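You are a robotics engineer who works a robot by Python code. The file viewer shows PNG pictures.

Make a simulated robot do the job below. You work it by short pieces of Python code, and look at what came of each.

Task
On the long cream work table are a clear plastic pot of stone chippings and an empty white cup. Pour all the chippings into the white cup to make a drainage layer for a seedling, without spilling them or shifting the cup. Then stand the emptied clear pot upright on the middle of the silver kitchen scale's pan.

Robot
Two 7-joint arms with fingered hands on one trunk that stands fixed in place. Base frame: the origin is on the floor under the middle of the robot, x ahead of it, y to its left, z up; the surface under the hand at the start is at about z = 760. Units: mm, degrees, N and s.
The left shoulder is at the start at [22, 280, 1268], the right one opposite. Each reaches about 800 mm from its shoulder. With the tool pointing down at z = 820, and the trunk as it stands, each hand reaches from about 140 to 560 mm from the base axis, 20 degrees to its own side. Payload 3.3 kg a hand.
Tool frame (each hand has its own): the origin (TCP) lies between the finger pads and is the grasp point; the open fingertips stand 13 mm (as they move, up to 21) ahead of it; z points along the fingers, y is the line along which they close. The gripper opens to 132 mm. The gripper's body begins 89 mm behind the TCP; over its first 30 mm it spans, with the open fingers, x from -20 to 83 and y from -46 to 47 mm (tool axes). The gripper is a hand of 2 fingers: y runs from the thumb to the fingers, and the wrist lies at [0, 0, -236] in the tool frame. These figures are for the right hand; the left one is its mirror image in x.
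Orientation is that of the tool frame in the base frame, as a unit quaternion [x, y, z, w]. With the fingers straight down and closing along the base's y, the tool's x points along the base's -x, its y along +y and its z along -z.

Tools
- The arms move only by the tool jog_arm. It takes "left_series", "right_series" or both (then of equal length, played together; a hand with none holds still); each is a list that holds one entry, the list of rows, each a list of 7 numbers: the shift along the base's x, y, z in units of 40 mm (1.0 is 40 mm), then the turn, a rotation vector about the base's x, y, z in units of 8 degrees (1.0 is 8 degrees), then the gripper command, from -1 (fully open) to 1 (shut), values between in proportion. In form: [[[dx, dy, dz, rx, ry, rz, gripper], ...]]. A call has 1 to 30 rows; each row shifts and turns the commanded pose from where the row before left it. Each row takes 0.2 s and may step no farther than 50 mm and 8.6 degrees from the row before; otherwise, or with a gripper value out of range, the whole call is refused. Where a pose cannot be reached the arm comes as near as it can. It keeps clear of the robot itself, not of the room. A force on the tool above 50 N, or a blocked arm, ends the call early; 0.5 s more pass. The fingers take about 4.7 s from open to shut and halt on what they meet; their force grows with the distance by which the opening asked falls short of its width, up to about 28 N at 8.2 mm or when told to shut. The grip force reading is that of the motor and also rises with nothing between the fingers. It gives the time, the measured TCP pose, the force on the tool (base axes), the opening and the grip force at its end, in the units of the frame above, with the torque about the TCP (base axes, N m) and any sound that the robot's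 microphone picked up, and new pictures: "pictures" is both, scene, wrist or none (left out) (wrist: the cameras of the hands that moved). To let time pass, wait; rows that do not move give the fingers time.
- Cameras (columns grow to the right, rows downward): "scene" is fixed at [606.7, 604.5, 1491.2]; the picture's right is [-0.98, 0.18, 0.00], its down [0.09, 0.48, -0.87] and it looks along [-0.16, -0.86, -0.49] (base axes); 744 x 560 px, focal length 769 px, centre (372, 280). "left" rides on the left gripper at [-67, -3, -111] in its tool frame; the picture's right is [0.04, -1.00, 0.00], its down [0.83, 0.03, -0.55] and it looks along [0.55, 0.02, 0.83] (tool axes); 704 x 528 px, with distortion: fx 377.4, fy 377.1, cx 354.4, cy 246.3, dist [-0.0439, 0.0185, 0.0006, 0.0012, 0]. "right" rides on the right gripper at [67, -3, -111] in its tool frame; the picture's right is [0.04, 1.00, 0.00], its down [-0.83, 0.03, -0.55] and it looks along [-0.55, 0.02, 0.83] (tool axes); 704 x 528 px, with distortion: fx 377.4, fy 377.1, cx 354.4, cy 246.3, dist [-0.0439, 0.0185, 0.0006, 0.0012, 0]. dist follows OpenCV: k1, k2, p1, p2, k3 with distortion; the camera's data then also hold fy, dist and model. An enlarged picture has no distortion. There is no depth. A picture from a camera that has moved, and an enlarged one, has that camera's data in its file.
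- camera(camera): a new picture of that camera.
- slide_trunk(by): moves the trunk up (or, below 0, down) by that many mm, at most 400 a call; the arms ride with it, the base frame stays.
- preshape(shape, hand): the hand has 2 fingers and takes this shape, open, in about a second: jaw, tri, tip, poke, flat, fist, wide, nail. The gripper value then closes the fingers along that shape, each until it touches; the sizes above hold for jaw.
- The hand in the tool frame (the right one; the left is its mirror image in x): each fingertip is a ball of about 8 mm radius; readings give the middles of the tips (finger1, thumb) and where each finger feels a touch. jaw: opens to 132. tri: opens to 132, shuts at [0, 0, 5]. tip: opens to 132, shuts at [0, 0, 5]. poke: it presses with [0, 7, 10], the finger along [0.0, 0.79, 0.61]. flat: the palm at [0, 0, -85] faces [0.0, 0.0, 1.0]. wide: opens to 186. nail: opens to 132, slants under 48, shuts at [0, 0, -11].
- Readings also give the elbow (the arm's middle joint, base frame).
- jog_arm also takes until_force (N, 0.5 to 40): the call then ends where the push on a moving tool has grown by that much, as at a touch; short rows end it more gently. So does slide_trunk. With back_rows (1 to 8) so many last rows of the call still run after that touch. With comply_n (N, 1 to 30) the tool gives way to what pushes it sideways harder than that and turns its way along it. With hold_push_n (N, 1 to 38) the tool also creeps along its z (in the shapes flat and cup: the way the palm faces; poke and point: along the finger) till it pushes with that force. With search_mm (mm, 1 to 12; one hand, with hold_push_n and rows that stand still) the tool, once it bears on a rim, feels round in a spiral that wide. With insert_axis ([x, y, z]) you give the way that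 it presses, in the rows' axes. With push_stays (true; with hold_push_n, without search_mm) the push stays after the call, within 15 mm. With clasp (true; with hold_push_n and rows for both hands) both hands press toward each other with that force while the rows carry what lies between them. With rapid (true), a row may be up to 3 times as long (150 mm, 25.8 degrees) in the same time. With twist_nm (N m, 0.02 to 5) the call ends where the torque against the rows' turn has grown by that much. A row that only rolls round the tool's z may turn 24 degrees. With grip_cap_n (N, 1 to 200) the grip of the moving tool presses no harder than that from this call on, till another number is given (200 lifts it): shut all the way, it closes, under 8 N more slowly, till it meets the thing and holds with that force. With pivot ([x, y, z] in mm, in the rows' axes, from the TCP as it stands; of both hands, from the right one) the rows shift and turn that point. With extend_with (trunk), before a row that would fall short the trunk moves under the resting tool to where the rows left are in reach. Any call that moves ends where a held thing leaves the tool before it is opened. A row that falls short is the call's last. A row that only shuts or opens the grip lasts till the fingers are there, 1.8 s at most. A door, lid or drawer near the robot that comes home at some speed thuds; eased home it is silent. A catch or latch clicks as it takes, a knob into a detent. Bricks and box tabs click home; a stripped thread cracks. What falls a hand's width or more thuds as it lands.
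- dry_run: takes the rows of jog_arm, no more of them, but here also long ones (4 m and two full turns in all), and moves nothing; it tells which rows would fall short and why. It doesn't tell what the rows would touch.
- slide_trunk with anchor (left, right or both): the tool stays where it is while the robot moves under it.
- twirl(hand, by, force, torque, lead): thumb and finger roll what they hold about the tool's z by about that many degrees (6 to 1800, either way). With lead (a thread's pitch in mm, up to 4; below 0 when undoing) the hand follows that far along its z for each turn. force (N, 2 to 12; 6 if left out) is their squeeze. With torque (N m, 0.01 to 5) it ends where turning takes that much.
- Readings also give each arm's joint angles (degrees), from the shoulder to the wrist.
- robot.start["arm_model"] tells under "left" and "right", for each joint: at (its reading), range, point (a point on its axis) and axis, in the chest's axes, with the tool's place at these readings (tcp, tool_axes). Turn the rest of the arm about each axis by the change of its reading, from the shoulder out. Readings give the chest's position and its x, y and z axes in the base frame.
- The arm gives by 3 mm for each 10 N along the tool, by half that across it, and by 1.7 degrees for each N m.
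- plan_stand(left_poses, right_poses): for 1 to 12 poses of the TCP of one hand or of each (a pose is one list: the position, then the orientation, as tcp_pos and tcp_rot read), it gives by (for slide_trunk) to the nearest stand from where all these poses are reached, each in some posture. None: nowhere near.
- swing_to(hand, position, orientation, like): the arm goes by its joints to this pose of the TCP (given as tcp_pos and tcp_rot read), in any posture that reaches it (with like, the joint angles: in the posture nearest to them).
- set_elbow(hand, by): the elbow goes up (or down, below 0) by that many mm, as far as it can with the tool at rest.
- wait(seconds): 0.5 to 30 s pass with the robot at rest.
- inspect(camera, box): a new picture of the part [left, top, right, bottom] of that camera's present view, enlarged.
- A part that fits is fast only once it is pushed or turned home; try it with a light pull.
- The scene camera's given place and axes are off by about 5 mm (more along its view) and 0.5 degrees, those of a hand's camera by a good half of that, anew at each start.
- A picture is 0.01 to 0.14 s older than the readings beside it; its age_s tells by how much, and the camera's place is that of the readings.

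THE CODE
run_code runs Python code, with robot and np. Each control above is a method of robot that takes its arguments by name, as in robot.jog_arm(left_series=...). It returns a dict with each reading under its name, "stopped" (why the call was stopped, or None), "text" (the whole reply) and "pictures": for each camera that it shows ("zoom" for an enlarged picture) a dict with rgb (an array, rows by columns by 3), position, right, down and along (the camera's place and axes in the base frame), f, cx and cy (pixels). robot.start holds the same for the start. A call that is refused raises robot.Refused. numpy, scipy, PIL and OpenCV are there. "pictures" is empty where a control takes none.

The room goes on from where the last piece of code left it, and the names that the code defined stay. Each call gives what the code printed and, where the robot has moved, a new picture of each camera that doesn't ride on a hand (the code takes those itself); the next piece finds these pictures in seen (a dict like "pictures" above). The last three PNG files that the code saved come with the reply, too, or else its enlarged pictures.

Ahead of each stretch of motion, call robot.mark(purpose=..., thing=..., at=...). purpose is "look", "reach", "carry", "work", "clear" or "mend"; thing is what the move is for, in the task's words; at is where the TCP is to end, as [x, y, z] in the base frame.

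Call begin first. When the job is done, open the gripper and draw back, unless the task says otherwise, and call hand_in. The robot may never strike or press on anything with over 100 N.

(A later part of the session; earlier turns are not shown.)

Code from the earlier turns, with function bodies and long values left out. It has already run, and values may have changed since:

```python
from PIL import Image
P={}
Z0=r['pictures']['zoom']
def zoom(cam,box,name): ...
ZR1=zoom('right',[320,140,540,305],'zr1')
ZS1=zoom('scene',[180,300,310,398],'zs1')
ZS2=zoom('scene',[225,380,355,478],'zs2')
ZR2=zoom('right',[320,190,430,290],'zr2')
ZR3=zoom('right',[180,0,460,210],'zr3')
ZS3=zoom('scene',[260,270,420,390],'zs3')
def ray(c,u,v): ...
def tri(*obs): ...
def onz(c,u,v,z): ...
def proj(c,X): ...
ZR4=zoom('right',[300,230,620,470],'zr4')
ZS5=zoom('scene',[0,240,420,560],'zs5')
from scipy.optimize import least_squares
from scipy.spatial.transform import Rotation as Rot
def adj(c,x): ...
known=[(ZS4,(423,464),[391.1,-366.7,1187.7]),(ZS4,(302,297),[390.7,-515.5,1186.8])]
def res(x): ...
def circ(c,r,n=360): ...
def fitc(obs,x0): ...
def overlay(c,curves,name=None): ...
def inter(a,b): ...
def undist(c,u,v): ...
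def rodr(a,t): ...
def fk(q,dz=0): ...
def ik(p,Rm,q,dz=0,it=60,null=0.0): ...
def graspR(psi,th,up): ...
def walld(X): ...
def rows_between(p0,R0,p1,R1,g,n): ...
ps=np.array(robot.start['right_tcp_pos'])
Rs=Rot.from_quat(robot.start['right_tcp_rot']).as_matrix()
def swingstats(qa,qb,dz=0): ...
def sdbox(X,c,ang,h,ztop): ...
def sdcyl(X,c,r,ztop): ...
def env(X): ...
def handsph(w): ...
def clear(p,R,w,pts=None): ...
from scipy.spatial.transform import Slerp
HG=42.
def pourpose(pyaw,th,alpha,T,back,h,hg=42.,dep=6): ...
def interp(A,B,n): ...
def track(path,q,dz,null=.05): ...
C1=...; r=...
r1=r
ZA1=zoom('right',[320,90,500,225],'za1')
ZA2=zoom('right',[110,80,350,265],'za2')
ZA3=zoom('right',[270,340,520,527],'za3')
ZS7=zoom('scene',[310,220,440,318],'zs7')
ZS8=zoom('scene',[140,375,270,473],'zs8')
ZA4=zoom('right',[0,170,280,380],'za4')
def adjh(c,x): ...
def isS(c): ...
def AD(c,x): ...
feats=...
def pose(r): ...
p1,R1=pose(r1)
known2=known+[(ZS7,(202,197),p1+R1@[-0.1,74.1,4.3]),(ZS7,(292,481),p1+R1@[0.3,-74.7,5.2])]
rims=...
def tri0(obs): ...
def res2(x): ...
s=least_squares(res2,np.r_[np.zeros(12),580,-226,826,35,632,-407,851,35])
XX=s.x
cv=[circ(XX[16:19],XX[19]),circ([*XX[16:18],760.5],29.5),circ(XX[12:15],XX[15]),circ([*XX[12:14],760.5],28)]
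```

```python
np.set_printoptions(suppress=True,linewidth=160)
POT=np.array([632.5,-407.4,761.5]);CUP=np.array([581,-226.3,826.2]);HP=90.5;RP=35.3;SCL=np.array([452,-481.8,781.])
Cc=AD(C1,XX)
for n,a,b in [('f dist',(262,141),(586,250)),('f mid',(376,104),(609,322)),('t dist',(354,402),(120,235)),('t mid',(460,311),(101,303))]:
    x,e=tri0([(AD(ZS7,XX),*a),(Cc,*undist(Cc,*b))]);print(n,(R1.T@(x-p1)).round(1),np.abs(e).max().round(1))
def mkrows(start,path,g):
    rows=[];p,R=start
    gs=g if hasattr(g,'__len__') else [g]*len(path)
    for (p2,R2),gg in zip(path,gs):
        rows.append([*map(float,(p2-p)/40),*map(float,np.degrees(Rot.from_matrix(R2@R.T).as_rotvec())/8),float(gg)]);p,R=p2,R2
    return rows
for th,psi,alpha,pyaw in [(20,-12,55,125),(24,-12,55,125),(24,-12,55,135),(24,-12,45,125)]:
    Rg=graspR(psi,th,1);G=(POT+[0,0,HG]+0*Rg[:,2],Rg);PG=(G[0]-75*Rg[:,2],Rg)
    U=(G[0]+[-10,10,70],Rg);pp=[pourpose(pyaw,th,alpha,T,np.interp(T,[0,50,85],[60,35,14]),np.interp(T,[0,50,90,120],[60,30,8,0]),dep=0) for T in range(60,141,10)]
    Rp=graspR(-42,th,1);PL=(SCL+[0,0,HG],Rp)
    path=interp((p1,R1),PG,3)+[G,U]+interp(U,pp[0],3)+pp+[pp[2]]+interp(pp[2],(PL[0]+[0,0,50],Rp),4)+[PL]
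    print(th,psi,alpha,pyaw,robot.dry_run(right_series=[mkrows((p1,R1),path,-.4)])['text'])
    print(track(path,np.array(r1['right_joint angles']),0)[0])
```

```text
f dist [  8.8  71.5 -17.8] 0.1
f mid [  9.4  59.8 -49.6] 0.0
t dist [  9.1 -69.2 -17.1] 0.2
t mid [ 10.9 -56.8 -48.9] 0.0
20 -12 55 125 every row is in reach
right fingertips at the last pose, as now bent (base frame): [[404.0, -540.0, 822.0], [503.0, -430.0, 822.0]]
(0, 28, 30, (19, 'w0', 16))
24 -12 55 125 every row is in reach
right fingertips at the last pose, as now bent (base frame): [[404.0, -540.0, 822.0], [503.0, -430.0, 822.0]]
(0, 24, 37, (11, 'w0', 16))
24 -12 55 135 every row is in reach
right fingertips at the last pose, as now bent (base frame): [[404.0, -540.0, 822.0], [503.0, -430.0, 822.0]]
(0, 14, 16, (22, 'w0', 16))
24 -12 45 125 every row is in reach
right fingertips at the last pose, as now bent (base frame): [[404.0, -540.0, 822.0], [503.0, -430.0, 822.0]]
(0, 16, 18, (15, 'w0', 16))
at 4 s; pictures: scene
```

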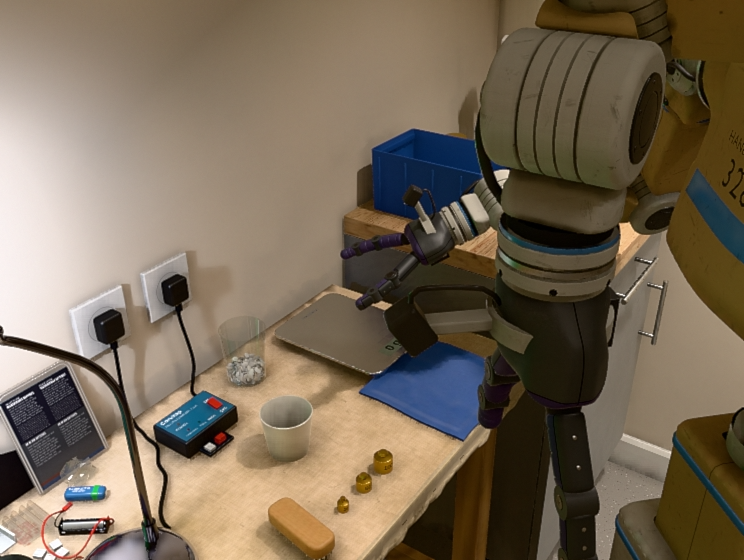

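```python
TH=20;PSI=-12;HG=42.
Rg=graspR(PSI,TH,1);G=(POT+[0,0,HG],Rg);PG=(G[0]-50*Rg[:,2],Rg)
def ease(n): t=np.linspace(0,1,n+1)[1:];return t*t*(3-2*t)
def bez(P,Ra,Rb,n,rend=1.0,ts=None):
    sl=Slerp([0,1],Rot.from_matrix([Ra,Rb]));o=[]
    for t in (ease(n) if ts is None else ts):
        Q=[np.array(p,float) for p in P]
        while len(Q)>1:Q=[a+(b-a)*t for a,b in zip(Q,Q[1:])]
        o.append((Q[0],sl(min(1,t/rend)).as_matrix()))
    return o
def show(r):
    print('stopped',r['stopped'])
    print('\n'.join(l for l in r['text'].split('\n') if not l.startswith(('left_','chest axes'))))
cur=(p1,R1)
path=bez([p1,G[0]-130*Rg[:,2],PG[0]],R1,Rg,11)
print(min(clear(p,R,132)[:2] for p,R in path))
robot.mark(purpose='reach',thing='clear plastic pot',at=list(map(float,G[0])))
r=robot.jog_arm(right_series=[mkrows(cur,path,-0.36)],pictures='wrist');show(r)
cur=path[-1];print(cur[0],np.degrees(Rot.from_matrix(pose(r)[1]@cur[1].T).as_rotvec()))
C2=r['pictures']['right'];Image.fromarray(C2['rgb']).save('c2.png')
ZS9=zoom('scene',[205,290,365,410],'zs9')
```

```text
(30.19025900519339, 'scale')
stopped None
time: 6.8
right_tcp_pos: [584.5, -397.5, 821.2]
right_tcp_rot: [0.815, -0.086, 0.57, 0.059]
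right_contact_force: [0.6, -0.4, -0.6]
right_ft_torque: [0.02, -0.02, 0.01]
right_gripper_width: 89.5
right_gripper_force: 0.0
right_shape: jaw
right_fingertips: [[-0.3, 53.3, 5.5], [0.8, -54.4, 5.4]]
right_joint angles: [13.2, 11.1, -5.7, 63.5, 10.0, -8.1, 105.4]
right_elbow: [108.5, -333.9, 994.9]
right joints allow a turn about the tool's z of: [110.0, -360.0]
trunk travel left (down, up): [-550.0, 211.0]
chest position: [7.0, -0.9, 1268.5]
[ 586.54209588 -397.63134592  820.60100717] [0.12025609 0.05051762 0.02770085]
zs9 (560, 744, 3) {'position': array([ 606.7,  604.5, 1491.2]), 'right': array([-0.9841,  0.1777,  0.    ]), 'down': array([ 0.0869,  0.4811, -0.8723]), 'along': array([-0.1551, -0.8584, -0.4889]), 'f': 3577.2, 'cx': 776.5, 'cy': -45.5, 'age_s': 0.072}
at 7 s; pictures: scene, c2.png, zs9.png
```

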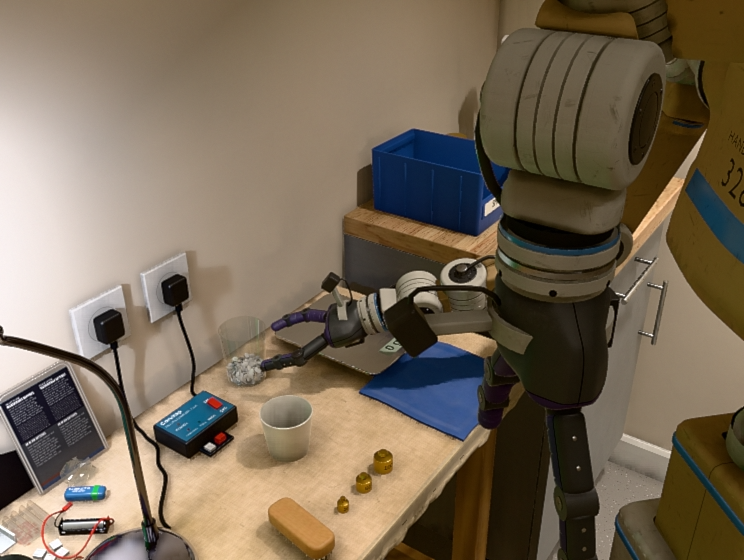

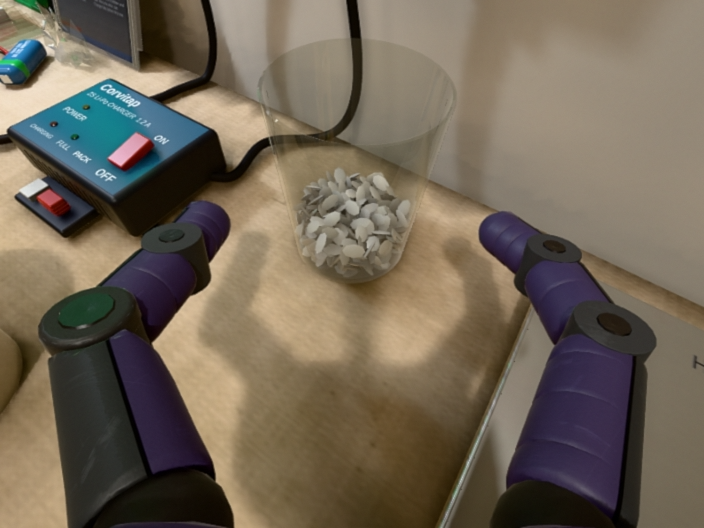

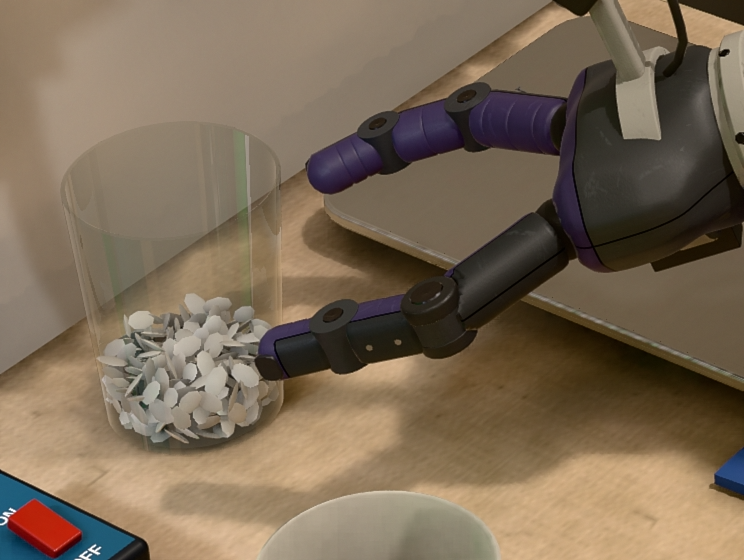

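```python
r2=r
ZB1=zoom('right',[180,20,540,290],'zb1')
overlay(AD(ZB1,XX),[circ(XX[16:19],XX[19]),circ(POT,29.3)],'o1.png');
```

```text
zb1 (525, 704, 3) {'position': array([ 506. , -378.2,  920.7]), 'right': array([-0.1959, -0.98  ,  0.0365]), 'down': array([-0.7943,  0.1367, -0.5918]), 'along': array([ 0.5751, -0.1449, -0.8052]), 'f': 718.1, 'cx': 341.9, 'cy': 440.6, 'age_s': 0.047}
at 7 s; pictures: zb1.png, o1.png
```

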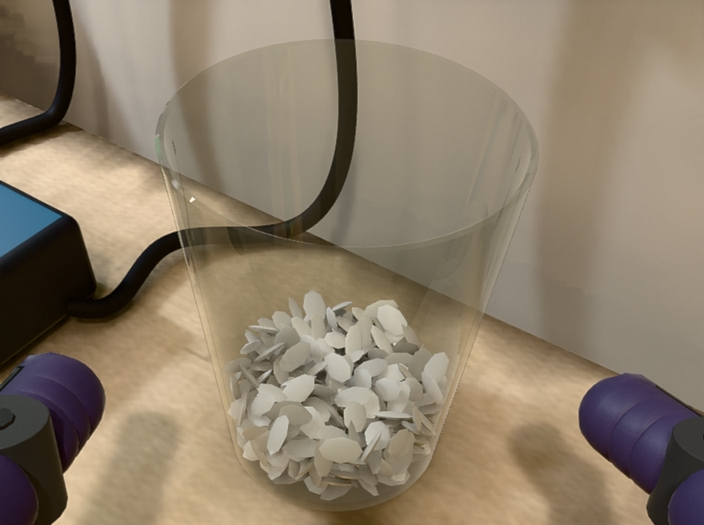

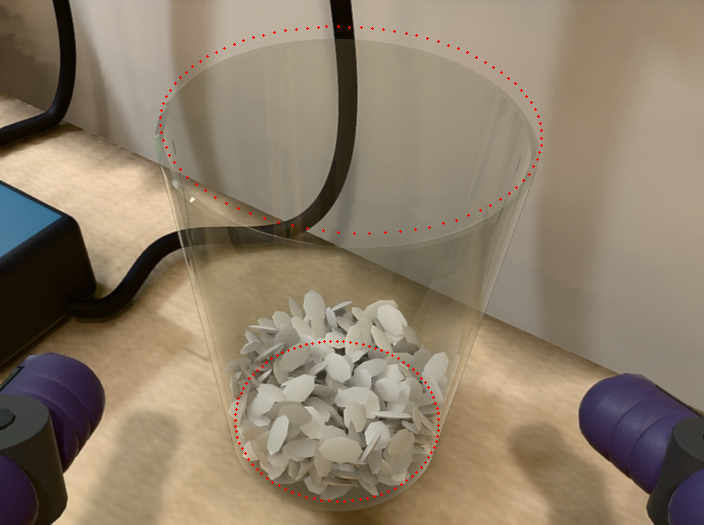

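```python
ZB2=zoom('right',[0,70,240,250],'zb2')
ZB3=zoom('right',[440,180,640,330],'zb3')
p2,R2=pose(r2)
for c in [ZB2,ZB3]:
    print(proj(AD(c,XX),p2+np.array(r2['right_fingertips'])@R2.T),proj(c,p2+np.array(r2['right_fingertips'])@R2.T))
```

```text
zb2 (525, 704, 3) {'position': array([ 506. , -378.2,  920.7]), 'right': array([-0.1959, -0.98  ,  0.0365]), 'down': array([-0.7943,  0.1367, -0.5918]), 'along': array([ 0.5751, -0.1449, -0.8052]), 'f': 1060.2, 'cx': 1026.9, 'cy': 512.7, 'age_s': 0.047}
zb3 (525, 704, 3) {'position': array([ 506. , -378.2,  920.7]), 'right': array([-0.1959, -0.98  ,  0.0365]), 'down': array([-0.7943,  0.1367, -0.5918]), 'along': array([ 0.5751, -0.1449, -0.8052]), 'f': 1294.1, 'cx': -293.5, 'cy': 232.4, 'age_s': 0.047}
[[1445.11709511  474.4754728 ]
 [ 598.72420787  441.95145737]] [[1447.07780901  455.87315892]
 [ 585.71697456  419.4180973 ]]
[[ 216.98362836  185.74242535]
 [-816.13940067  146.04300224]] [[ 219.3769125   163.0360922 ]
 [-832.01627356  118.53836041]]
at 7 s; pictures: zb2.png, zb3.png
```

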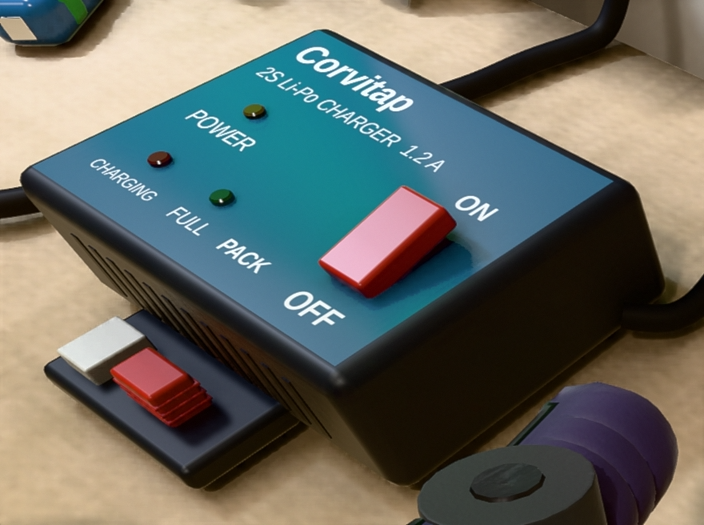

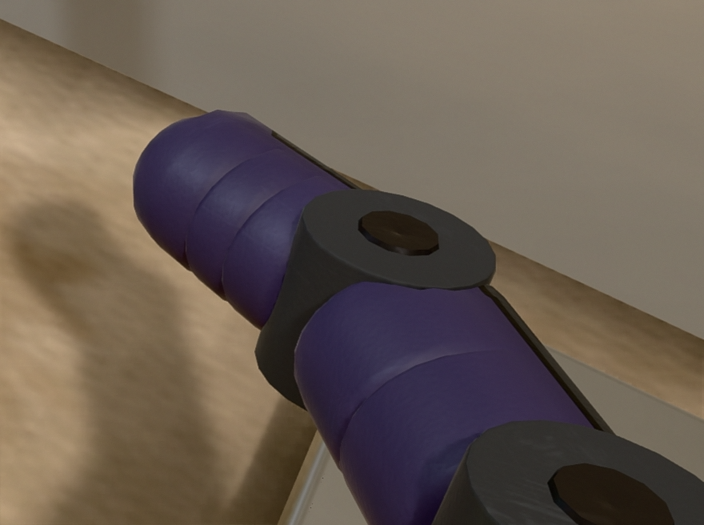

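```python
VIEWS=[1301.3,1056.1,920.7]
def AD(c,x):
    if isS(c): return adj(c,x[:6])
    d=adjh(c,x[6:12])
    for i,z in enumerate(VIEWS):
        if abs(c['position'][2]-z)<.01 and len(x)>=26+6*i: d=adj(d,x[20+6*i:26+6*i])
    return d
feats['ledg'].append((ZB2,221,196));feats['ledr'].append((ZB2,160,158));feats['ledy'].append((ZB2,255,110));feats['white'].append((ZB2,101,343))
feats['chc']=[(ZB2,338,363),(ZS8,537,174),(ZA2,502,223),(ZR1,377,333)]
feats['chc2']=[(ZB2,613,182),(ZS8,364,91),(ZA2,634,139),(ZR1,277,398)]
rims['pot'].append((ZB1,[(156,135),(539,148),(345,38),(355,248),(215,64),(480,73),(250,228),(470,228)]))
known2=known+[(ZS9,(329,171),p2+R2@[-0.3,53.3,5.5]),(ZS7,(202,197),np.array([460.4,-361.5,949.8])+R1@[-0.1,74.1,4.3]),(ZS7,(292,481),np.array([460.4,-361.5,949.8])+R1@[0.3,-74.7,5.2])]
def res3(x):
    r=list(res2(x))
    for i in range(len(VIEWS)): r+=list(x[20+6*i:23+6*i]/(1.5 if i==0 else .8))+list(x[23+6*i:26+6*i]/.2)
    r+=list((proj(adjh(ZB3,x[6:12]),p2+R2@[-0.3,53.3,5.5])[0]-[213,187])/8)+list((proj(adjh(ZB2,x[6:12]),p2+R2@[.8,-54.4,5.4])[0]-[606,450])/8)
    return np.array(r)
s=least_squares(res3,np.r_[XX[:20],np.zeros(18)]);XX=s.x
print(XX[:12].round(2),XX[12:20].round(1),XX[20:].reshape(-1,6).round(2),np.sqrt((s.fun**2).mean()),sep='\n')
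for k,o in feats.items(): x,e=tri0([(AD(c,XX),u,v) for c,u,v in o]);print(k,x.round(1),np.abs(e).max().round(1))
overlay(AD(ZB1,XX),[circ(XX[16:19],XX[19]),circ(XX[16:19]-[0,0,90.5],29.3)],'o1.png');
```

```text
[-0.87 -2.91 -1.13  0.   -0.37  0.06 -0.87 -2.64 -3.67  0.03  0.04  0.17]
[ 579.4 -225.5  826.5   35.5  631.1 -406.8  851.6   35.4]
[[-0.66  0.28  0.1   0.08  0.12  0.01]
 [-0.22  0.03 -0.42  0.1   0.15 -0.  ]
 [-0.03 -0.07  0.5  -0.07  0.   -0.04]]
0.5525720688922611
tab [ 458.5 -672.1  761.7] 0.1
d1 [ 419.5 -407.4  781. ] 0.0
d2 [ 402.8 -390.6  780.7] 0.2
0 [ 398.7 -415.   780.8] 0.4
d3 [ 377.5 -449.4  781.9] 0.1
H [ 527.4 -531.5  780.8] 0.0
cloth [ 464.4 -326.7  766.6] 0.4
ledg [ 699.  -266.   794.5] 0.1
ledr [ 713.4 -252.1  794.3] 0.4
ledy [ 727.5 -266.2  794.2] 0.2
white [ 686.5 -236.1  773.5] 0.6
sock1 [ 760.6 -402.2  964.5] 0.1
sock2 [ 846.7 -316.7  962.9] 0.8
sock1b [ 702.2 -459.1  963.4] 0.6
w2 [521.  -99.9 781.6] 0.2
w1 [ 490.  -131.5  785.8] 0.1
chc [ 650.  -293.6  793.8] 1.2
chc2 [ 693.7 -337.8  793.3] 1.2
at 7 s; pictures: o1.png
```

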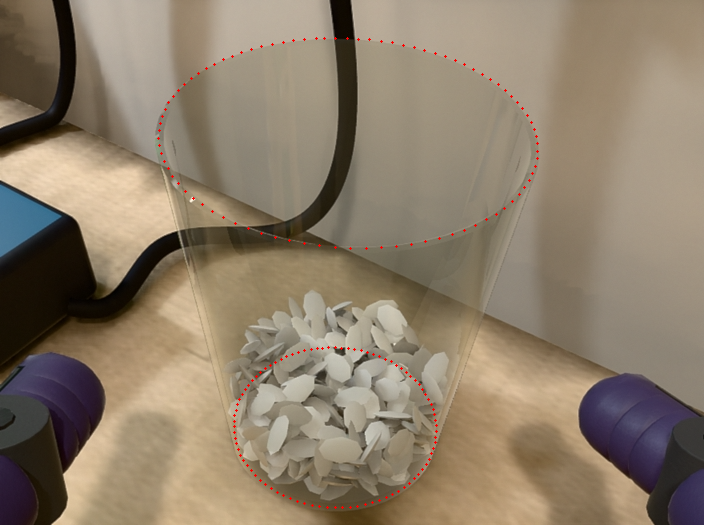

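```python
POT=np.array([631.1,-406.8,761.3]);CUP=np.array([579.4,-225.5,826.5]);HP=90.3;RP=35.4
cur=(np.array([584.3,-397.9,821.3]),Rg)
G=(POT+[0,0,HG]-1.5*Rg[:,2],Rg)
path=bez([cur[0],G[0]],Rg,Rg,6)
rows=mkrows(cur,path,[-.36,-.34,-.3,-.26,-.22,-.2])+[[0,0,0,0,0,0,1]]*3
r=robot.jog_arm(right_series=[rows],grip_cap_n=15,pictures='wrist');show(r);cur=path[-1];print(cur[0])
r3=r
ZC1=zoom('right',[100,40,620,430],'zc1')
ZS10=zoom('scene',[205,290,365,410],'zs10')
```

```text
stopped None
time: 10.8
right_tcp_pos: [630.4, -406.8, 803.5]
right_tcp_rot: [0.815, -0.087, 0.57, 0.06]
right_contact_force: [-0.7, 0.2, 0.2]
right_mean force: [0.04, -0.29, 0.15]
right_ft_torque: [0.04, 0.0, -0.03]
right_gripper_width: 57.6
right_gripper_force: 15.1
right_shape: jaw
right_fingertips: [[-0.2, 36.9, 4.3], [0.6, -37.9, 4.8]]
right_touch: [[0.6, 30.9, 5.2], [0.1, -32.8, 4.3]]
right_joint angles: [28.4, 9.5, -5.5, 36.6, 7.8, 4.0, 105.3]
right_elbow: [182.1, -326.5, 1029.0]
right joints allow a turn about the tool's z of: [210.0, -360.0]
trunk travel left (down, up): [-550.0, 211.0]
chest position: [7.2, -0.0, 1267.6]
[ 629.72126288 -406.50694038  803.81303021]
zc1 (525, 704, 3) {'position': array([ 550.7, -388.6,  903.7]), 'right': array([-0.1953, -0.98  ,  0.0375]), 'down': array([-0.7939,  0.1356, -0.5927]), 'along': array([ 0.5757, -0.1455, -0.8045]), 'f': 494.9, 'cx': 345.4, 'cy': 278.1, 'age_s': 0.029}
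zs10 (560, 744, 3) {'position': array([ 606.7,  604.5, 1491.2]), 'right': array([-0.9841,  0.1777,  0.    ]), 'down': array([ 0.0869,  0.4811, -0.8723]), 'along': array([-0.1551, -0.8584, -0.4889]), 'f': 3577.2, 'cx': 776.5, 'cy': -45.5, 'age_s': 0.086}
at 11 s; pictures: scene, zc1.png, zs10.png
```

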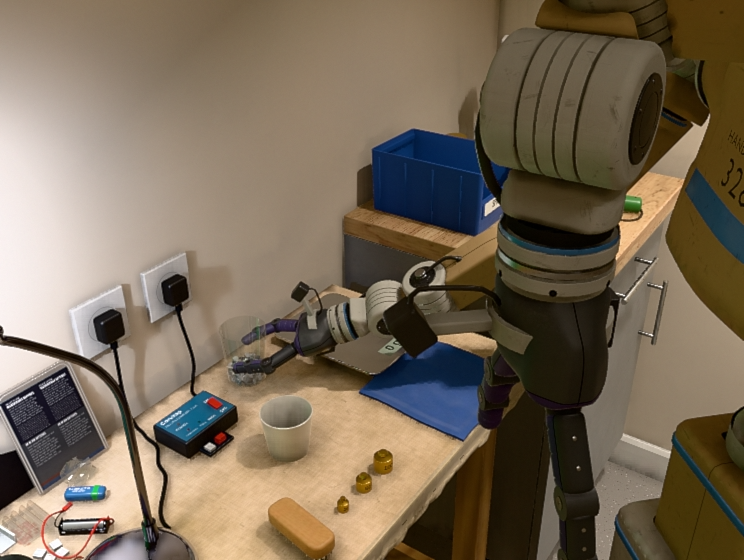

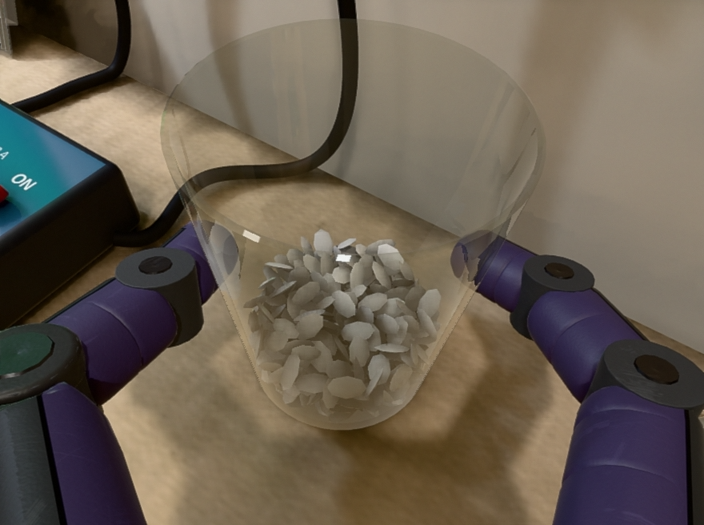

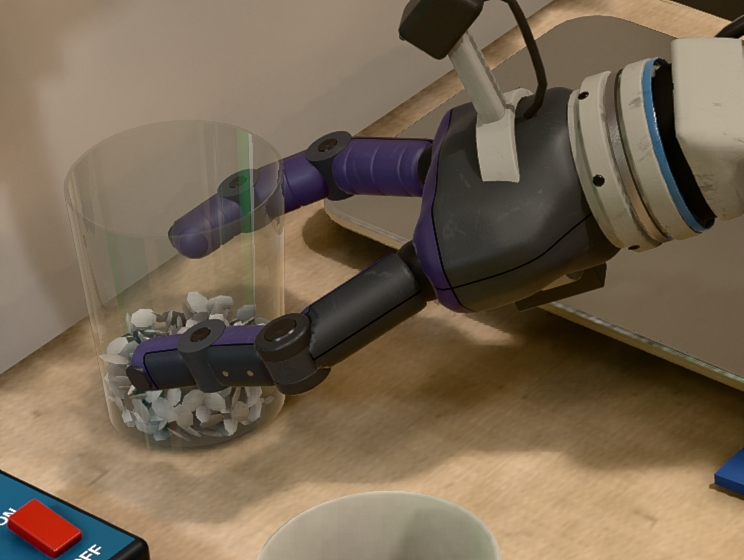

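```python
def frame(a):
    a=a/np.linalg.norm(a);u=np.cross(a,[0.1,1,0.05]);u/=np.linalg.norm(u);return u,np.cross(a,u)
def circ3(c,a,r,n=360):
    u,v=frame(a);t=np.linspace(0,2*np.pi,n);return c+r*(np.outer(np.cos(t),u)+np.outer(np.sin(t),v))
RB=29.4
def pdist(C,pts):
    o=[]
    for u in np.array(pts,float):
        A=C[:-1];B=C[1:]-A;t=np.clip(((u-A)*B).sum(1)/(B*B).sum(1),0,1);D=u-(A+B*t[:,None]);i=np.argmin((D*D).sum(1))
        o.append(np.linalg.norm(D[i])*np.sign(B[i,0]*D[i,1]-B[i,1]*D[i,0]))
    return o
# nominal camera in tool frame from the start reading
Bc=Rs.T@np.c_[P['right']['right'],P['right']['down'],P['right']['along']];oc=Rs.T@(P['right']['position']-ps)
def tcp_of(c):
    R=Rot.from_matrix(np.c_[c['right'],c['down'],c['along']]@Bc.T).as_matrix();return c['position']-R@oc,R
def fitpot(obs,c0,a0):
    u,v=frame(a0)
    def un(x): a=a0+u*x[3]/60+v*x[4]/60;return c0+x[:3],a/np.linalg.norm(a)
    def f(x):
        c,a=un(x);o=list(x/30)
        for cam,top,bot in obs:
            o+=pdist(proj(cam,circ3(c,a,RP)),top)+pdist(proj(cam,circ3(c-HP*a,a,RB)),bot)
        return np.array(o)
    s=least_squares(f,np.zeros(5));return *un(s.x),s.fun[5:].round(1)
p3,R3=tcp_of(ZC1);print(p3,oc)
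c,a,e=fitpot([(AD(ZC1,XX),[(161,130),(546,150),(340,18),(345,263),(230,45),(470,55),(243,238),(460,240)],[(338,430),(290,418),(385,420)]),(AD(ZS10,XX),[(65,190),(285,170),(190,120),(160,238)],[(190,452)])],POT+[0,0,HP],np.array([0,0,1.]))
print(c,a,e);PC=R3.T@(c-p3);PA=R3.T@a;print('in tool',PC,PA,np.degrees(np.arctan2(-PA[2],PA[0])))
def potcloud(c,a):
    return np.concatenate([circ3(c-s*a,a,RP+(RB-RP)*s/HP,72) for s in np.r_[np.arange(0,40,2.),np.linspace(40,HP,6)]])
CUPC=lambda: np.concatenate([circ(CUP,35.5,200),circ(CUP,33.5,200)]+[circ(CUP-[0,0,d],35.5-d*7.5/65,100) for d in [5,10,20,30]])
from scipy.spatial import cKDTree
def pour(T,back,h,side=0,pyaw=125,alpha=55):
    # pot frame in tool: up=PA, fwd=tool z across it
    f=np.array([0,0,1.])-PA*PA[2];f/=np.linalg.norm(f);l=np.cross(PA,f);al=np.radians(alpha);pt=f*np.cos(al)+l*np.sin(al)
    y=np.radians(pyaw);pd=np.array([np.cos(y),np.sin(y),0]);k=np.cross([0,0,1],pd)
    R=rodr(k,np.radians(T))@np.c_[pd,k,[0,0,1]]@np.c_[pt,np.cross(PA,pt),PA].T
    return CUP-back*pd+side*k+[0,0,h]-R@(PC+RP*pt),R
def handsph(w):
    s=[]
    for sg in [1,-1]:
        J=np.array([[0,sg*(w/2+6),5],[0,sg*(w/2+6+max(0,(132-w)/68*7)),-16.5],[0,sg*61,-48],[0,sg*30,-92]])
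        s+=[[*J[0],9.5],[*(J[0]+J[1])/2,10],[*J[1],13],[*(J[1]+J[2])/2,11],[*J[2],15],[*(J[2]+J[3])/2,13],[*J[3],14],[0,sg*26,-110,26]]
    s+=[[0,0,-135,40],[0,0,-175,36],[0,0,-236,52],[73,-3,-123,21],[45,0,-135,18]]
    return np.array(s,float)
def gaps(p,R):
    X=potcloud(p+R@PC,R@PA);d={k:round(float(v.min())) for k,v in env(X).items() if k!='cup' and v.min()<30}
    return round(cKDTree(CUPC()).query(X)[0].min(),1),d,{k:round(v) for k,v in clear(p,R,64)[2].items() if v<30}
for T,b,h in [(60,24,20),(70,19,15),(80,16,9),(90,14,5),(95,14,3),(100,14,2),(110,14,0),(120,14,-1),(130,15,-2),(140,16,-2)]:
    p,R=pour(T,b,h);print(T,p.round(),R[:,2].round(2),gaps(p,R))
PP=pour(60,26,22)
path=bez([cur[0],cur[0]+[-5,3,70],PP[0]+[0,-25,35],PP[0]],Rg,Rg,16)
sl=Slerp([0,1],Rot.from_matrix([Rg,PP[1]]));ts=np.r_[0,0,ease(14)]
path=[(p,sl(t).as_matrix()) for (p,_),t in zip(path,ts)]
for p,R in path: print(p.round(),round(np.degrees(np.arccos((R@PA)[2]))),gaps(p,R))
rows=mkrows(cur,path,1);print(np.linalg.norm(np.array(rows)[:,3:6],axis=1).max())
```

```text
[ 628.40567882 -408.62021235  804.11642416] [  66.3   -3.7 -109.3]
[ 629.11394    -407.04063836  851.31710139] [-0.00247217  0.00328187  0.99999156] [-0.8  2.6  2.6  2.1 -0.9 -4.2  1.5 -3.5 -0.9  1.5 -0.5  2.3 -0.1  1.1 -1.  -1.7]
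in tool [ 44.49531201  -1.84027353 -15.73789124] [ 0.93909241 -0.00582582 -0.34361535] 20.09765048971438
60 [ 628. -294.  855.] [ 0.65  0.42 -0.64] (np.float64(12.9), {'charger': 9}, {'cup': 24})
70 [ 623. -287.  860.] [ 0.71  0.33 -0.62] (np.float64(9.8), {'charger': 18}, {'cup': 23})
80 [ 619. -282.  864.] [ 0.77  0.24 -0.59] (np.float64(6.9), {'charger': 28}, {'cup': 22})
90 [ 615. -275.  868.] [ 0.83  0.16 -0.54] (np.float64(6.4), {}, {'cup': 21})
95 [ 613. -273.  870.] [ 0.85  0.12 -0.51] (np.float64(6.0), {}, {'cup': 21})
100 [ 611. -270.  873.] [ 0.88  0.09 -0.47] (np.float64(6.6), {}, {'cup': 22})
110 [ 606. -263.  877.] [ 0.92  0.03 -0.39] (np.float64(7.9), {}, {'cup': 22})
120 [ 601. -255.  881.] [ 0.96 -0.02 -0.29] (np.float64(10.1), {}, {'cup': 23})
130 [ 596. -248.  883.] [ 0.98 -0.06 -0.19] (np.float64(9.3), {}, {'cup': 25})
140 [ 590. -240.  884.] [ 0.99 -0.08 -0.08] (np.float64(8.4), {}, {'cup': 26, 'w0': 23})
[ 630. -406.  806.] 0 (np.float64(117.0), {'table': -3}, {'table': 29})
[ 629. -406.  813.] 0 (np.float64(116.7), {'table': 3}, {})
[ 629. -404.  822.] 1 (np.float64(115.1), {'table': 12}, {})
[ 628. -400.  833.] 4 (np.float64(111.6), {'table': 22}, {})
[ 628. -393.  844.] 8 (np.float64(106.2), {}, {})
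[ 627. -384.  855.] 13 (np.float64(99.1), {}, {})
[ 627. -372.  863.] 19 (np.float64(90.3), {}, {})
[ 627. -359.  870.] 26 (np.float64(80.4), {}, {})
[ 628. -345.  873.] 32 (np.float64(69.6), {}, {})
[ 628. -332.  874.] 39 (np.float64(58.7), {}, {})
[ 628. -320.  873.] 44 (np.float64(48.1), {'charger': 30}, {})
[ 629. -311.  869.] 50 (np.float64(38.1), {'charger': 25}, {})
[ 629. -303.  865.] 54 (np.float64(29.2), {'charger': 20}, {'cup': 29})
[ 629. -299.  861.] 57 (np.float64(22.1), {'charger': 15}, {'cup': 27})
[ 629. -296.  858.] 59 (np.float64(17.3), {'charger': 12}, {'cup': 26})
[ 629. -295.  857.] 60 (np.float64(15.6), {'charger': 11}, {'cup': 26})
1.3043130502527598
at 11 s; pictures: none, as the robot has not moved
```

```python
def trap(n,a=0.25):
    t=(np.arange(n)+.5)/n;v=np.minimum(1,np.minimum(t,1-t)/a);return np.cumsum(v)/v.sum()
PP=pour(65,24,24)
path=bez([cur[0],cur[0]+[-5,3,75],PP[0]+[-5,-25,30],PP[0]],Rg,Rg,20,ts=np.clip(trap(20,.2),0,1))
sl=Slerp([0,1],Rot.from_matrix([Rg,PP[1]]));ts=np.clip(np.r_[0,0,0,trap(17,.2)],0,1)
path=[(p,sl(t).as_matrix()) for (p,_),t in zip(path,ts)]
rows=mkrows(cur,path,1);print(np.linalg.norm(np.array(rows)[:,3:6],axis=1).max(),gaps(*PP))
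d=robot.dry_run(right_series=[rows])['text'];print(d)
if 'every row' in d:
    robot.mark(purpose='carry',thing='clear plastic pot',at=list(map(float,PP[0])))
    r=robot.jog_arm(right_series=[rows],pictures='wrist');show(r);cur=path[-1];print(cur[0],np.degrees(Rot.from_matrix(pose(r)[1]@cur[1].T).as_rotvec()))
    r4=r
    ZD1=zoom('right',[0,0,703,527],'zd1')
    ZS11=zoom('scene',[190,350,350,470],'zs11')
```

```text
0.9215291305585135 (np.float64(18.3), {'charger': 20}, {'cup': 27})
every row is in reach
right fingertips at the last pose, as now bent (base frame): [[655.0, -289.0, 888.0], [605.0, -292.0, 833.0]]
stopped None
time: 15.1
right_tcp_pos: [628.5, -292.8, 864.8]
right_tcp_rot: [0.57, 0.702, 0.394, 0.163]
right_contact_force: [1.0, 0.2, 0.1]
right_ft_torque: [0.0, 0.02, 0.04]
right_gripper_width: 57.6
right_gripper_force: 15.4
right_shape: jaw
right_fingertips: [[-0.2, 36.9, 4.3], [0.6, -37.9, 4.8]]
right_touch: [[-0.2, 31.1, 5.1], [0.2, -33.0, 4.0]]
right_joint angles: [46.3, 32.4, -43.7, 53.3, -34.9, -7.2, 61.0]
right_elbow: [216.4, -418.8, 1102.8]
right joints allow a turn about the tool's z of: [340.0, -300.0]
trunk travel left (down, up): [-550.0, 211.0]
chest position: [8.7, -0.8, 1266.7]
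[ 627.05764157 -292.7309998   864.06224314] [-0.19345553  0.13173871 -0.24762572]
zd1 (525, 704, 3) {'position': array([ 530.7, -272.4,  946.2]), 'right': array([0.6586, 0.0772, 0.7485]), 'down': array([-0.1035, -0.976 ,  0.1918]), 'along': array([ 0.7454, -0.2038, -0.6348]), 'f': 365.4, 'cx': 356.2, 'cy': 245.9, 'age_s': 0.04}
zs11 (560, 744, 3) {'position': array([ 606.7,  604.5, 1491.2]), 'right': array([-0.9841,  0.1777,  0.    ]), 'down': array([ 0.0869,  0.4811, -0.8723]), 'along': array([-0.1551, -0.8584, -0.4889]), 'f': 3577.2, 'cx': 846.3, 'cy': -324.5, 'age_s': 0.064}
at 15 s; pictures: scene, zd1.png, zs11.png
```

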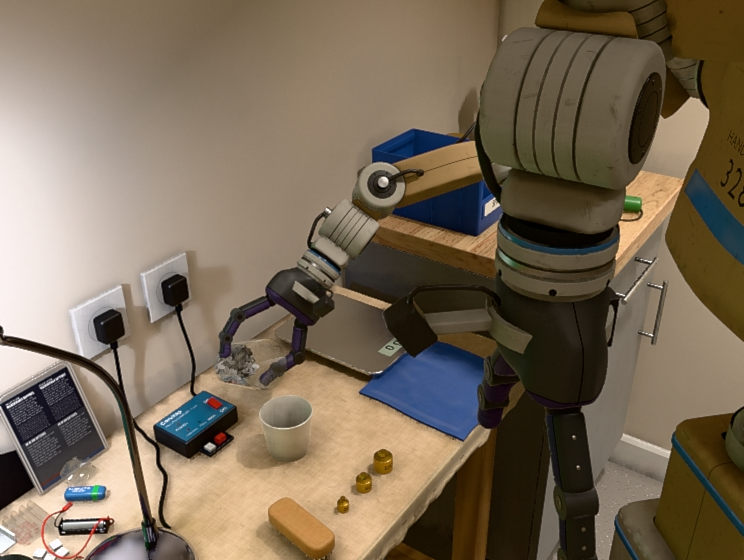

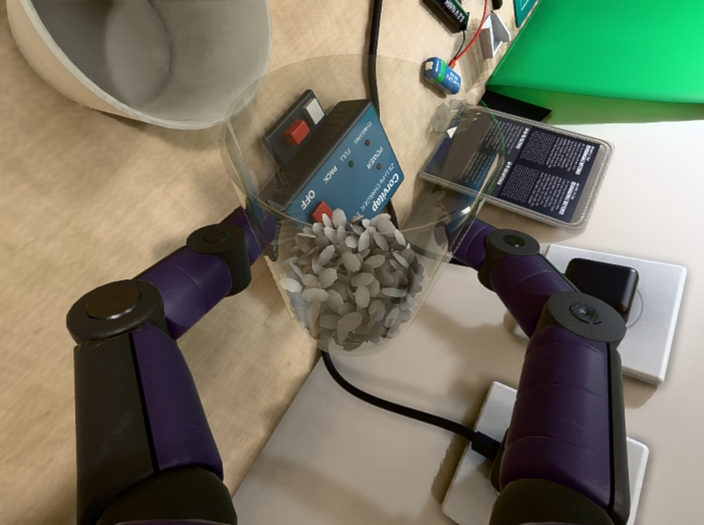

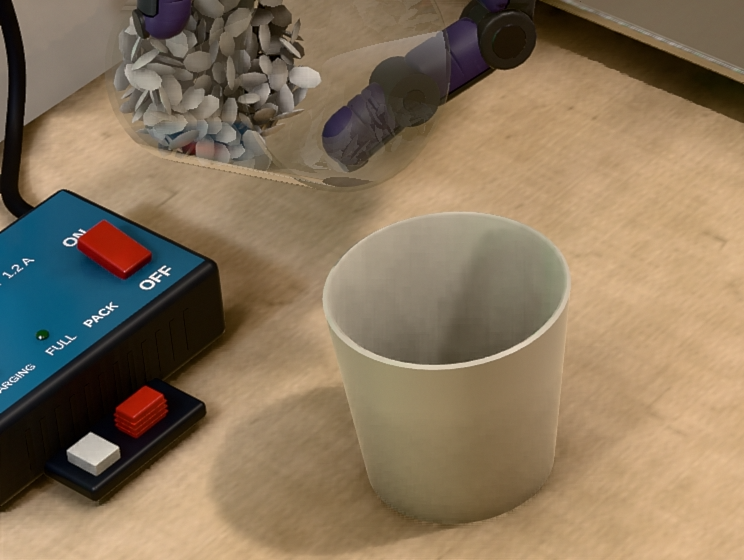

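```python
def look(tag,boxr=[0,0,540,405],boxs=[205,325,355,437]):
    a=robot.inspect(camera='right',box=boxr)['pictures']['zoom'];b=robot.inspect(camera='scene',box=boxs)['pictures']['zoom']
    p,R=tcp_of(a);c=p+R@PC;ax=R@PA
    cv=[circ3(c,ax,RP),circ3(c-HP*ax,ax,RB),circ(CUP,35.5)]
    oa=overlay(AD(a,XX),cv);ob=overlay(AD(b,XX),cv)
    Image.fromarray(a['rgb']).save(tag+'a.png');Image.fromarray(b['rgb']).save(tag+'b.png')
    Image.fromarray(np.hstack([oa,ob[:oa.shape[0]]])).save(tag+'o.png')
    L=cv[0][np.argmin(cv[0][:,2])]
    print('tcp',p.round(1),'tilt',np.degrees(np.arccos(ax[2])).round(1),'lip-cup',(L-CUP).round(1))
    return a,b
A4,B4=look('l4')
```

```text
tcp [ 626.9 -293.1  864.5] tilt 64.8 lip-cup [ 13.7 -19.9  24.6]
at 15 s; pictures: l4a.png, l4b.png, l4o.png
```

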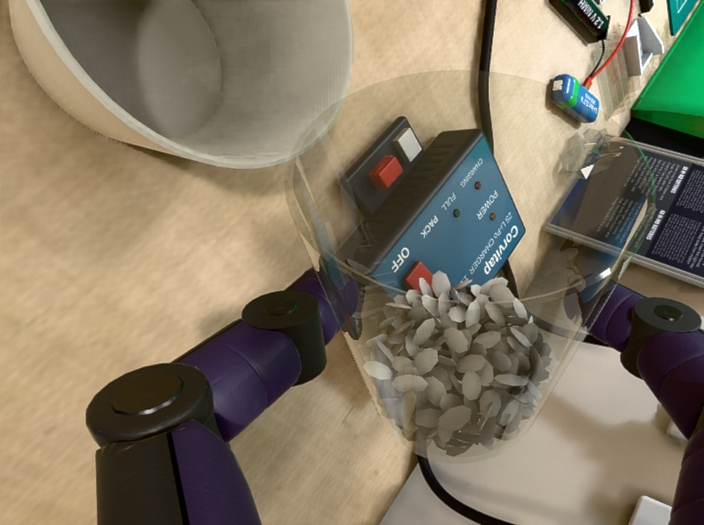

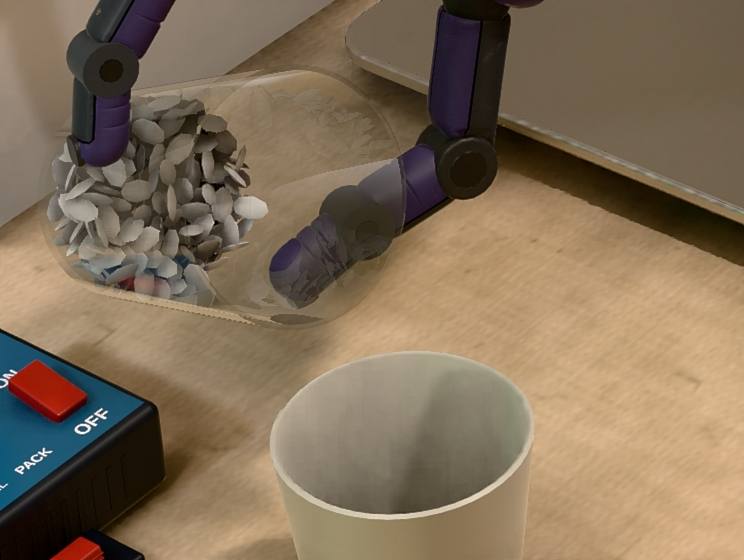

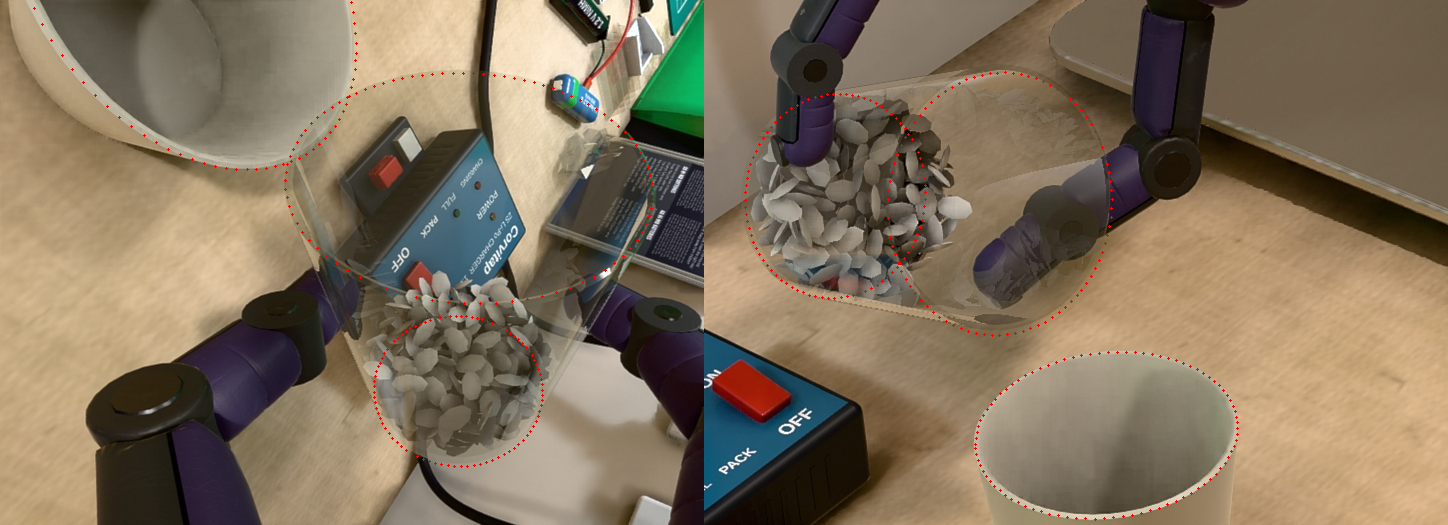

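```python
TT=[65,72,80,90,95,100,110,120,130,140]
BB=[24,18,15,14,14,14,14,14.5,15,16]
HH=[24,15,8.5,4,2.2,0.5,-2,-3.5,-4,-4]
def pp(T): return pour(T,np.interp(T,TT,BB),np.interp(T,TT,HH))
print([(T,gaps(*pp(T))[0]) for T in TT])
def tip(Ts,hold=2):
    global cur
    path=[pp(T) for T in Ts];rows=mkrows(cur,path,1)+[[0,0,0,0,0,0,1]]*hold
    r=robot.jog_arm(right_series=[rows]);show(r);cur=path[-1];print('cmd',cur[0].round(1));return r
print(robot.dry_run(right_series=[mkrows(cur,[pp(T) for T in range(70,141,5)],1)])['text'])
robot.mark(purpose='work',thing='stone chippings into the white cup',at=list(map(float,pp(130)[0])))
r=tip(np.linspace(65,90,19)[1:])
A5,B5=look('l5')
```

```text
[(65, np.float64(18.3)), (72, np.float64(10.3)), (80, np.float64(6.3)), (90, np.float64(5.4)), (95, np.float64(5.3)), (100, np.float64(5.2)), (110, np.float64(6.1)), (120, np.float64(7.7)), (130, np.float64(7.9)), (140, np.float64(7.0))]
every row is in reach
right fingertips at the last pose, as now bent (base frame): [[599.0, -210.0, 902.0], [591.0, -272.0, 863.0]]
stopped None
time: 19.7
right_tcp_pos: [615.0, -275.2, 868.4]
right_tcp_rot: [0.475, 0.737, 0.334, 0.346]
right_contact_force: [0.3, -0.3, 0.1]
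right_mean force: [0.04, 0.21, -0.54]
right_ft_torque: [0.01, -0.02, 0.01]
right_gripper_width: 57.6
right_gripper_force: 15.3
right_shape: jaw
right_fingertips: [[-0.2, 36.9, 4.3], [0.6, -37.9, 4.8]]
right_touch: [[0.2, 31.5, 5.1], [0.4, -32.7, 3.3]]
right_joint angles: [36.6, 35.0, -53.7, 75.1, -6.5, -26.5, 45.3]
right_elbow: [182.1, -429.6, 1074.6]
right joints allow a turn about the tool's z of: [200.0, -280.0]
trunk travel left (down, up): [-550.0, 211.0]
chest position: [8.4, -0.9, 1266.9]
cmd [ 614.9 -275.4  867.5]
tcp [ 614.4 -275.8  868.5] tilt 89.9 lip-cup [  7.6 -11.8   5. ]
at 20 s; pictures: scene, l5a.png, l5b.png, l5o.png
```

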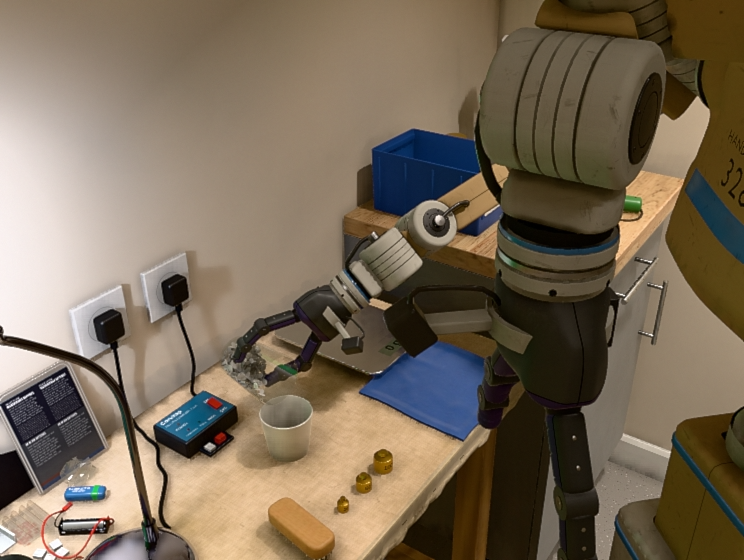

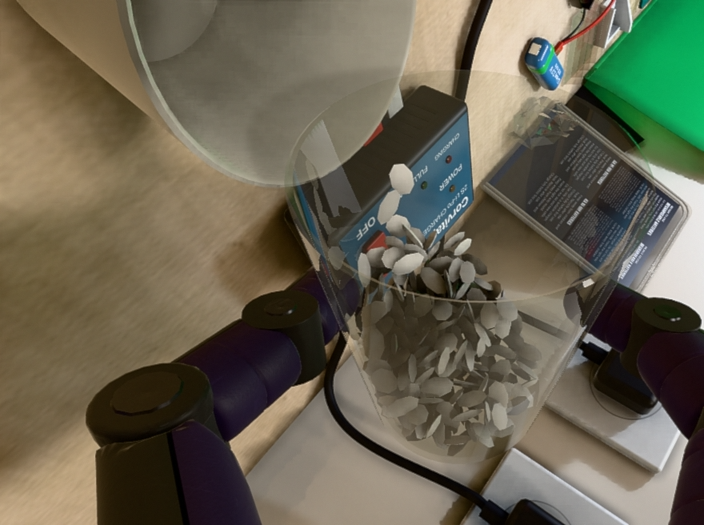

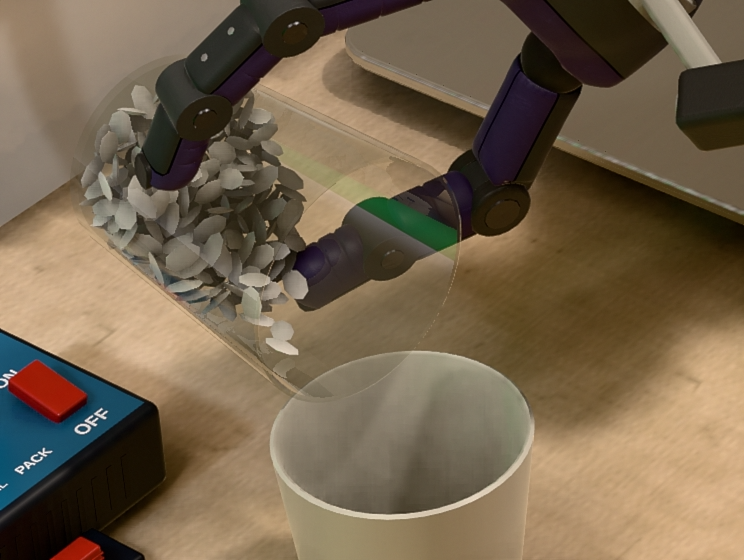

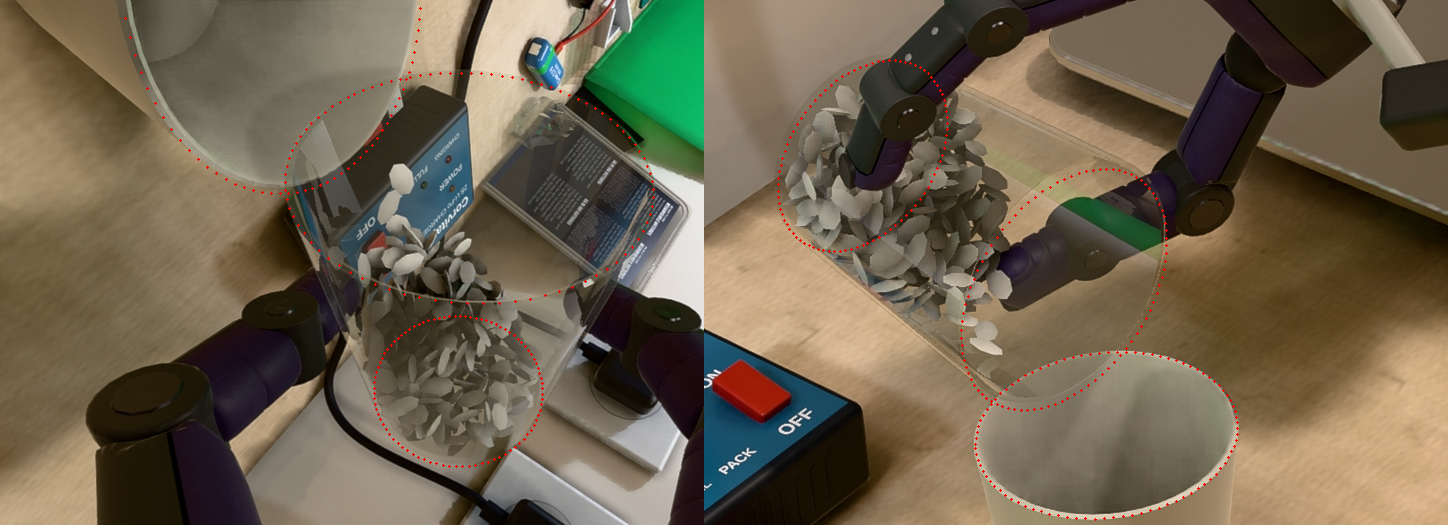

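```python
def fitoff(a,cup_pts,b,pot_pts):
    p,R=tcp_of(a);ca=AD(a,XX);cb=AD(b,XX)
    def f(d): return np.r_[np.array(pdist(proj(ca,circ(CUP-d,35.5)),cup_pts))/3,np.array(pdist(proj(cb,circ3(p+R@PC+d,R@PA,RP)),pot_pts))/3,d/5]
    s=least_squares(f,np.zeros(3));return s.x.round(1),s.fun.round(1)
print(fitoff(A5,[(122,10),(137,80),(180,145),(275,187),(400,80),(416,10)],B5,[(459,240),(322,403),(445,190),(430,320)]))
print(fitoff(A4,[(22,0),(100,107),(245,168),(353,40),(170,151)],B4,[(405,185),(295,68),(290,329)]))
```

```text
(array([ 0.8, -1. ,  1. ]), array([-1.8,  0.7,  1. , -0.1, -0.2,  0. ,  0. , -0.5, -0.5, -1.3,  0.2, -0.2,  0.2]))
(array([ 0.7, -0.1,  1.5]), array([ 0.4,  0.5, -0.2,  0.9, -0.2,  0.2, -0.1, -0.4,  0.1, -0. ,  0.3]))
at 20 s; pictures: none, as the robot has not moved
```

```python
BB=[24,18,15,14,13,13,13,13.5,14,15]
HH=[24,15,8.5,4,0.8,-1,-3.5,-5,-5,-5]
r=tip(np.linspace(90,108,29)[1:])
A6,B6=look('l6')
```

```text
stopped None
time: 26.7
right_tcp_pos: [608.2, -262.8, 873.8]
right_tcp_rot: [0.396, 0.738, 0.279, 0.47]
right_contact_force: [0.4, -0.3, -0.8]
right_mean force: [0.15, -0.08, -0.78]
right_ft_torque: [0.05, 0.0, -0.02]
right_gripper_width: 57.6
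right_gripper_force: 14.8
right_shape: jaw
right_fingertips: [[-0.2, 36.9, 4.3], [0.6, -37.9, 4.8]]
right_touch: [[0.0, 30.9, 4.8], [-1.0, -32.3, 3.5]]
right_joint angles: [34.1, 31.5, -64.8, 76.9, 20.1, -31.8, 23.9]
right_elbow: [175.2, -411.1, 1054.4]
right joints allow a turn about the tool's z of: [210.0, -260.0]
trunk travel left (down, up): [-550.0, 211.0]
chest position: [8.3, -0.7, 1266.9]
cmd [ 606.4 -263.3  873.3]
tcp [ 606.8 -262.7  874.4] tilt 107.9 lip-cup [ 7.9 -9.9 -1.8]
at 27 s; pictures: scene, l6a.png, l6b.png, l6o.png
```

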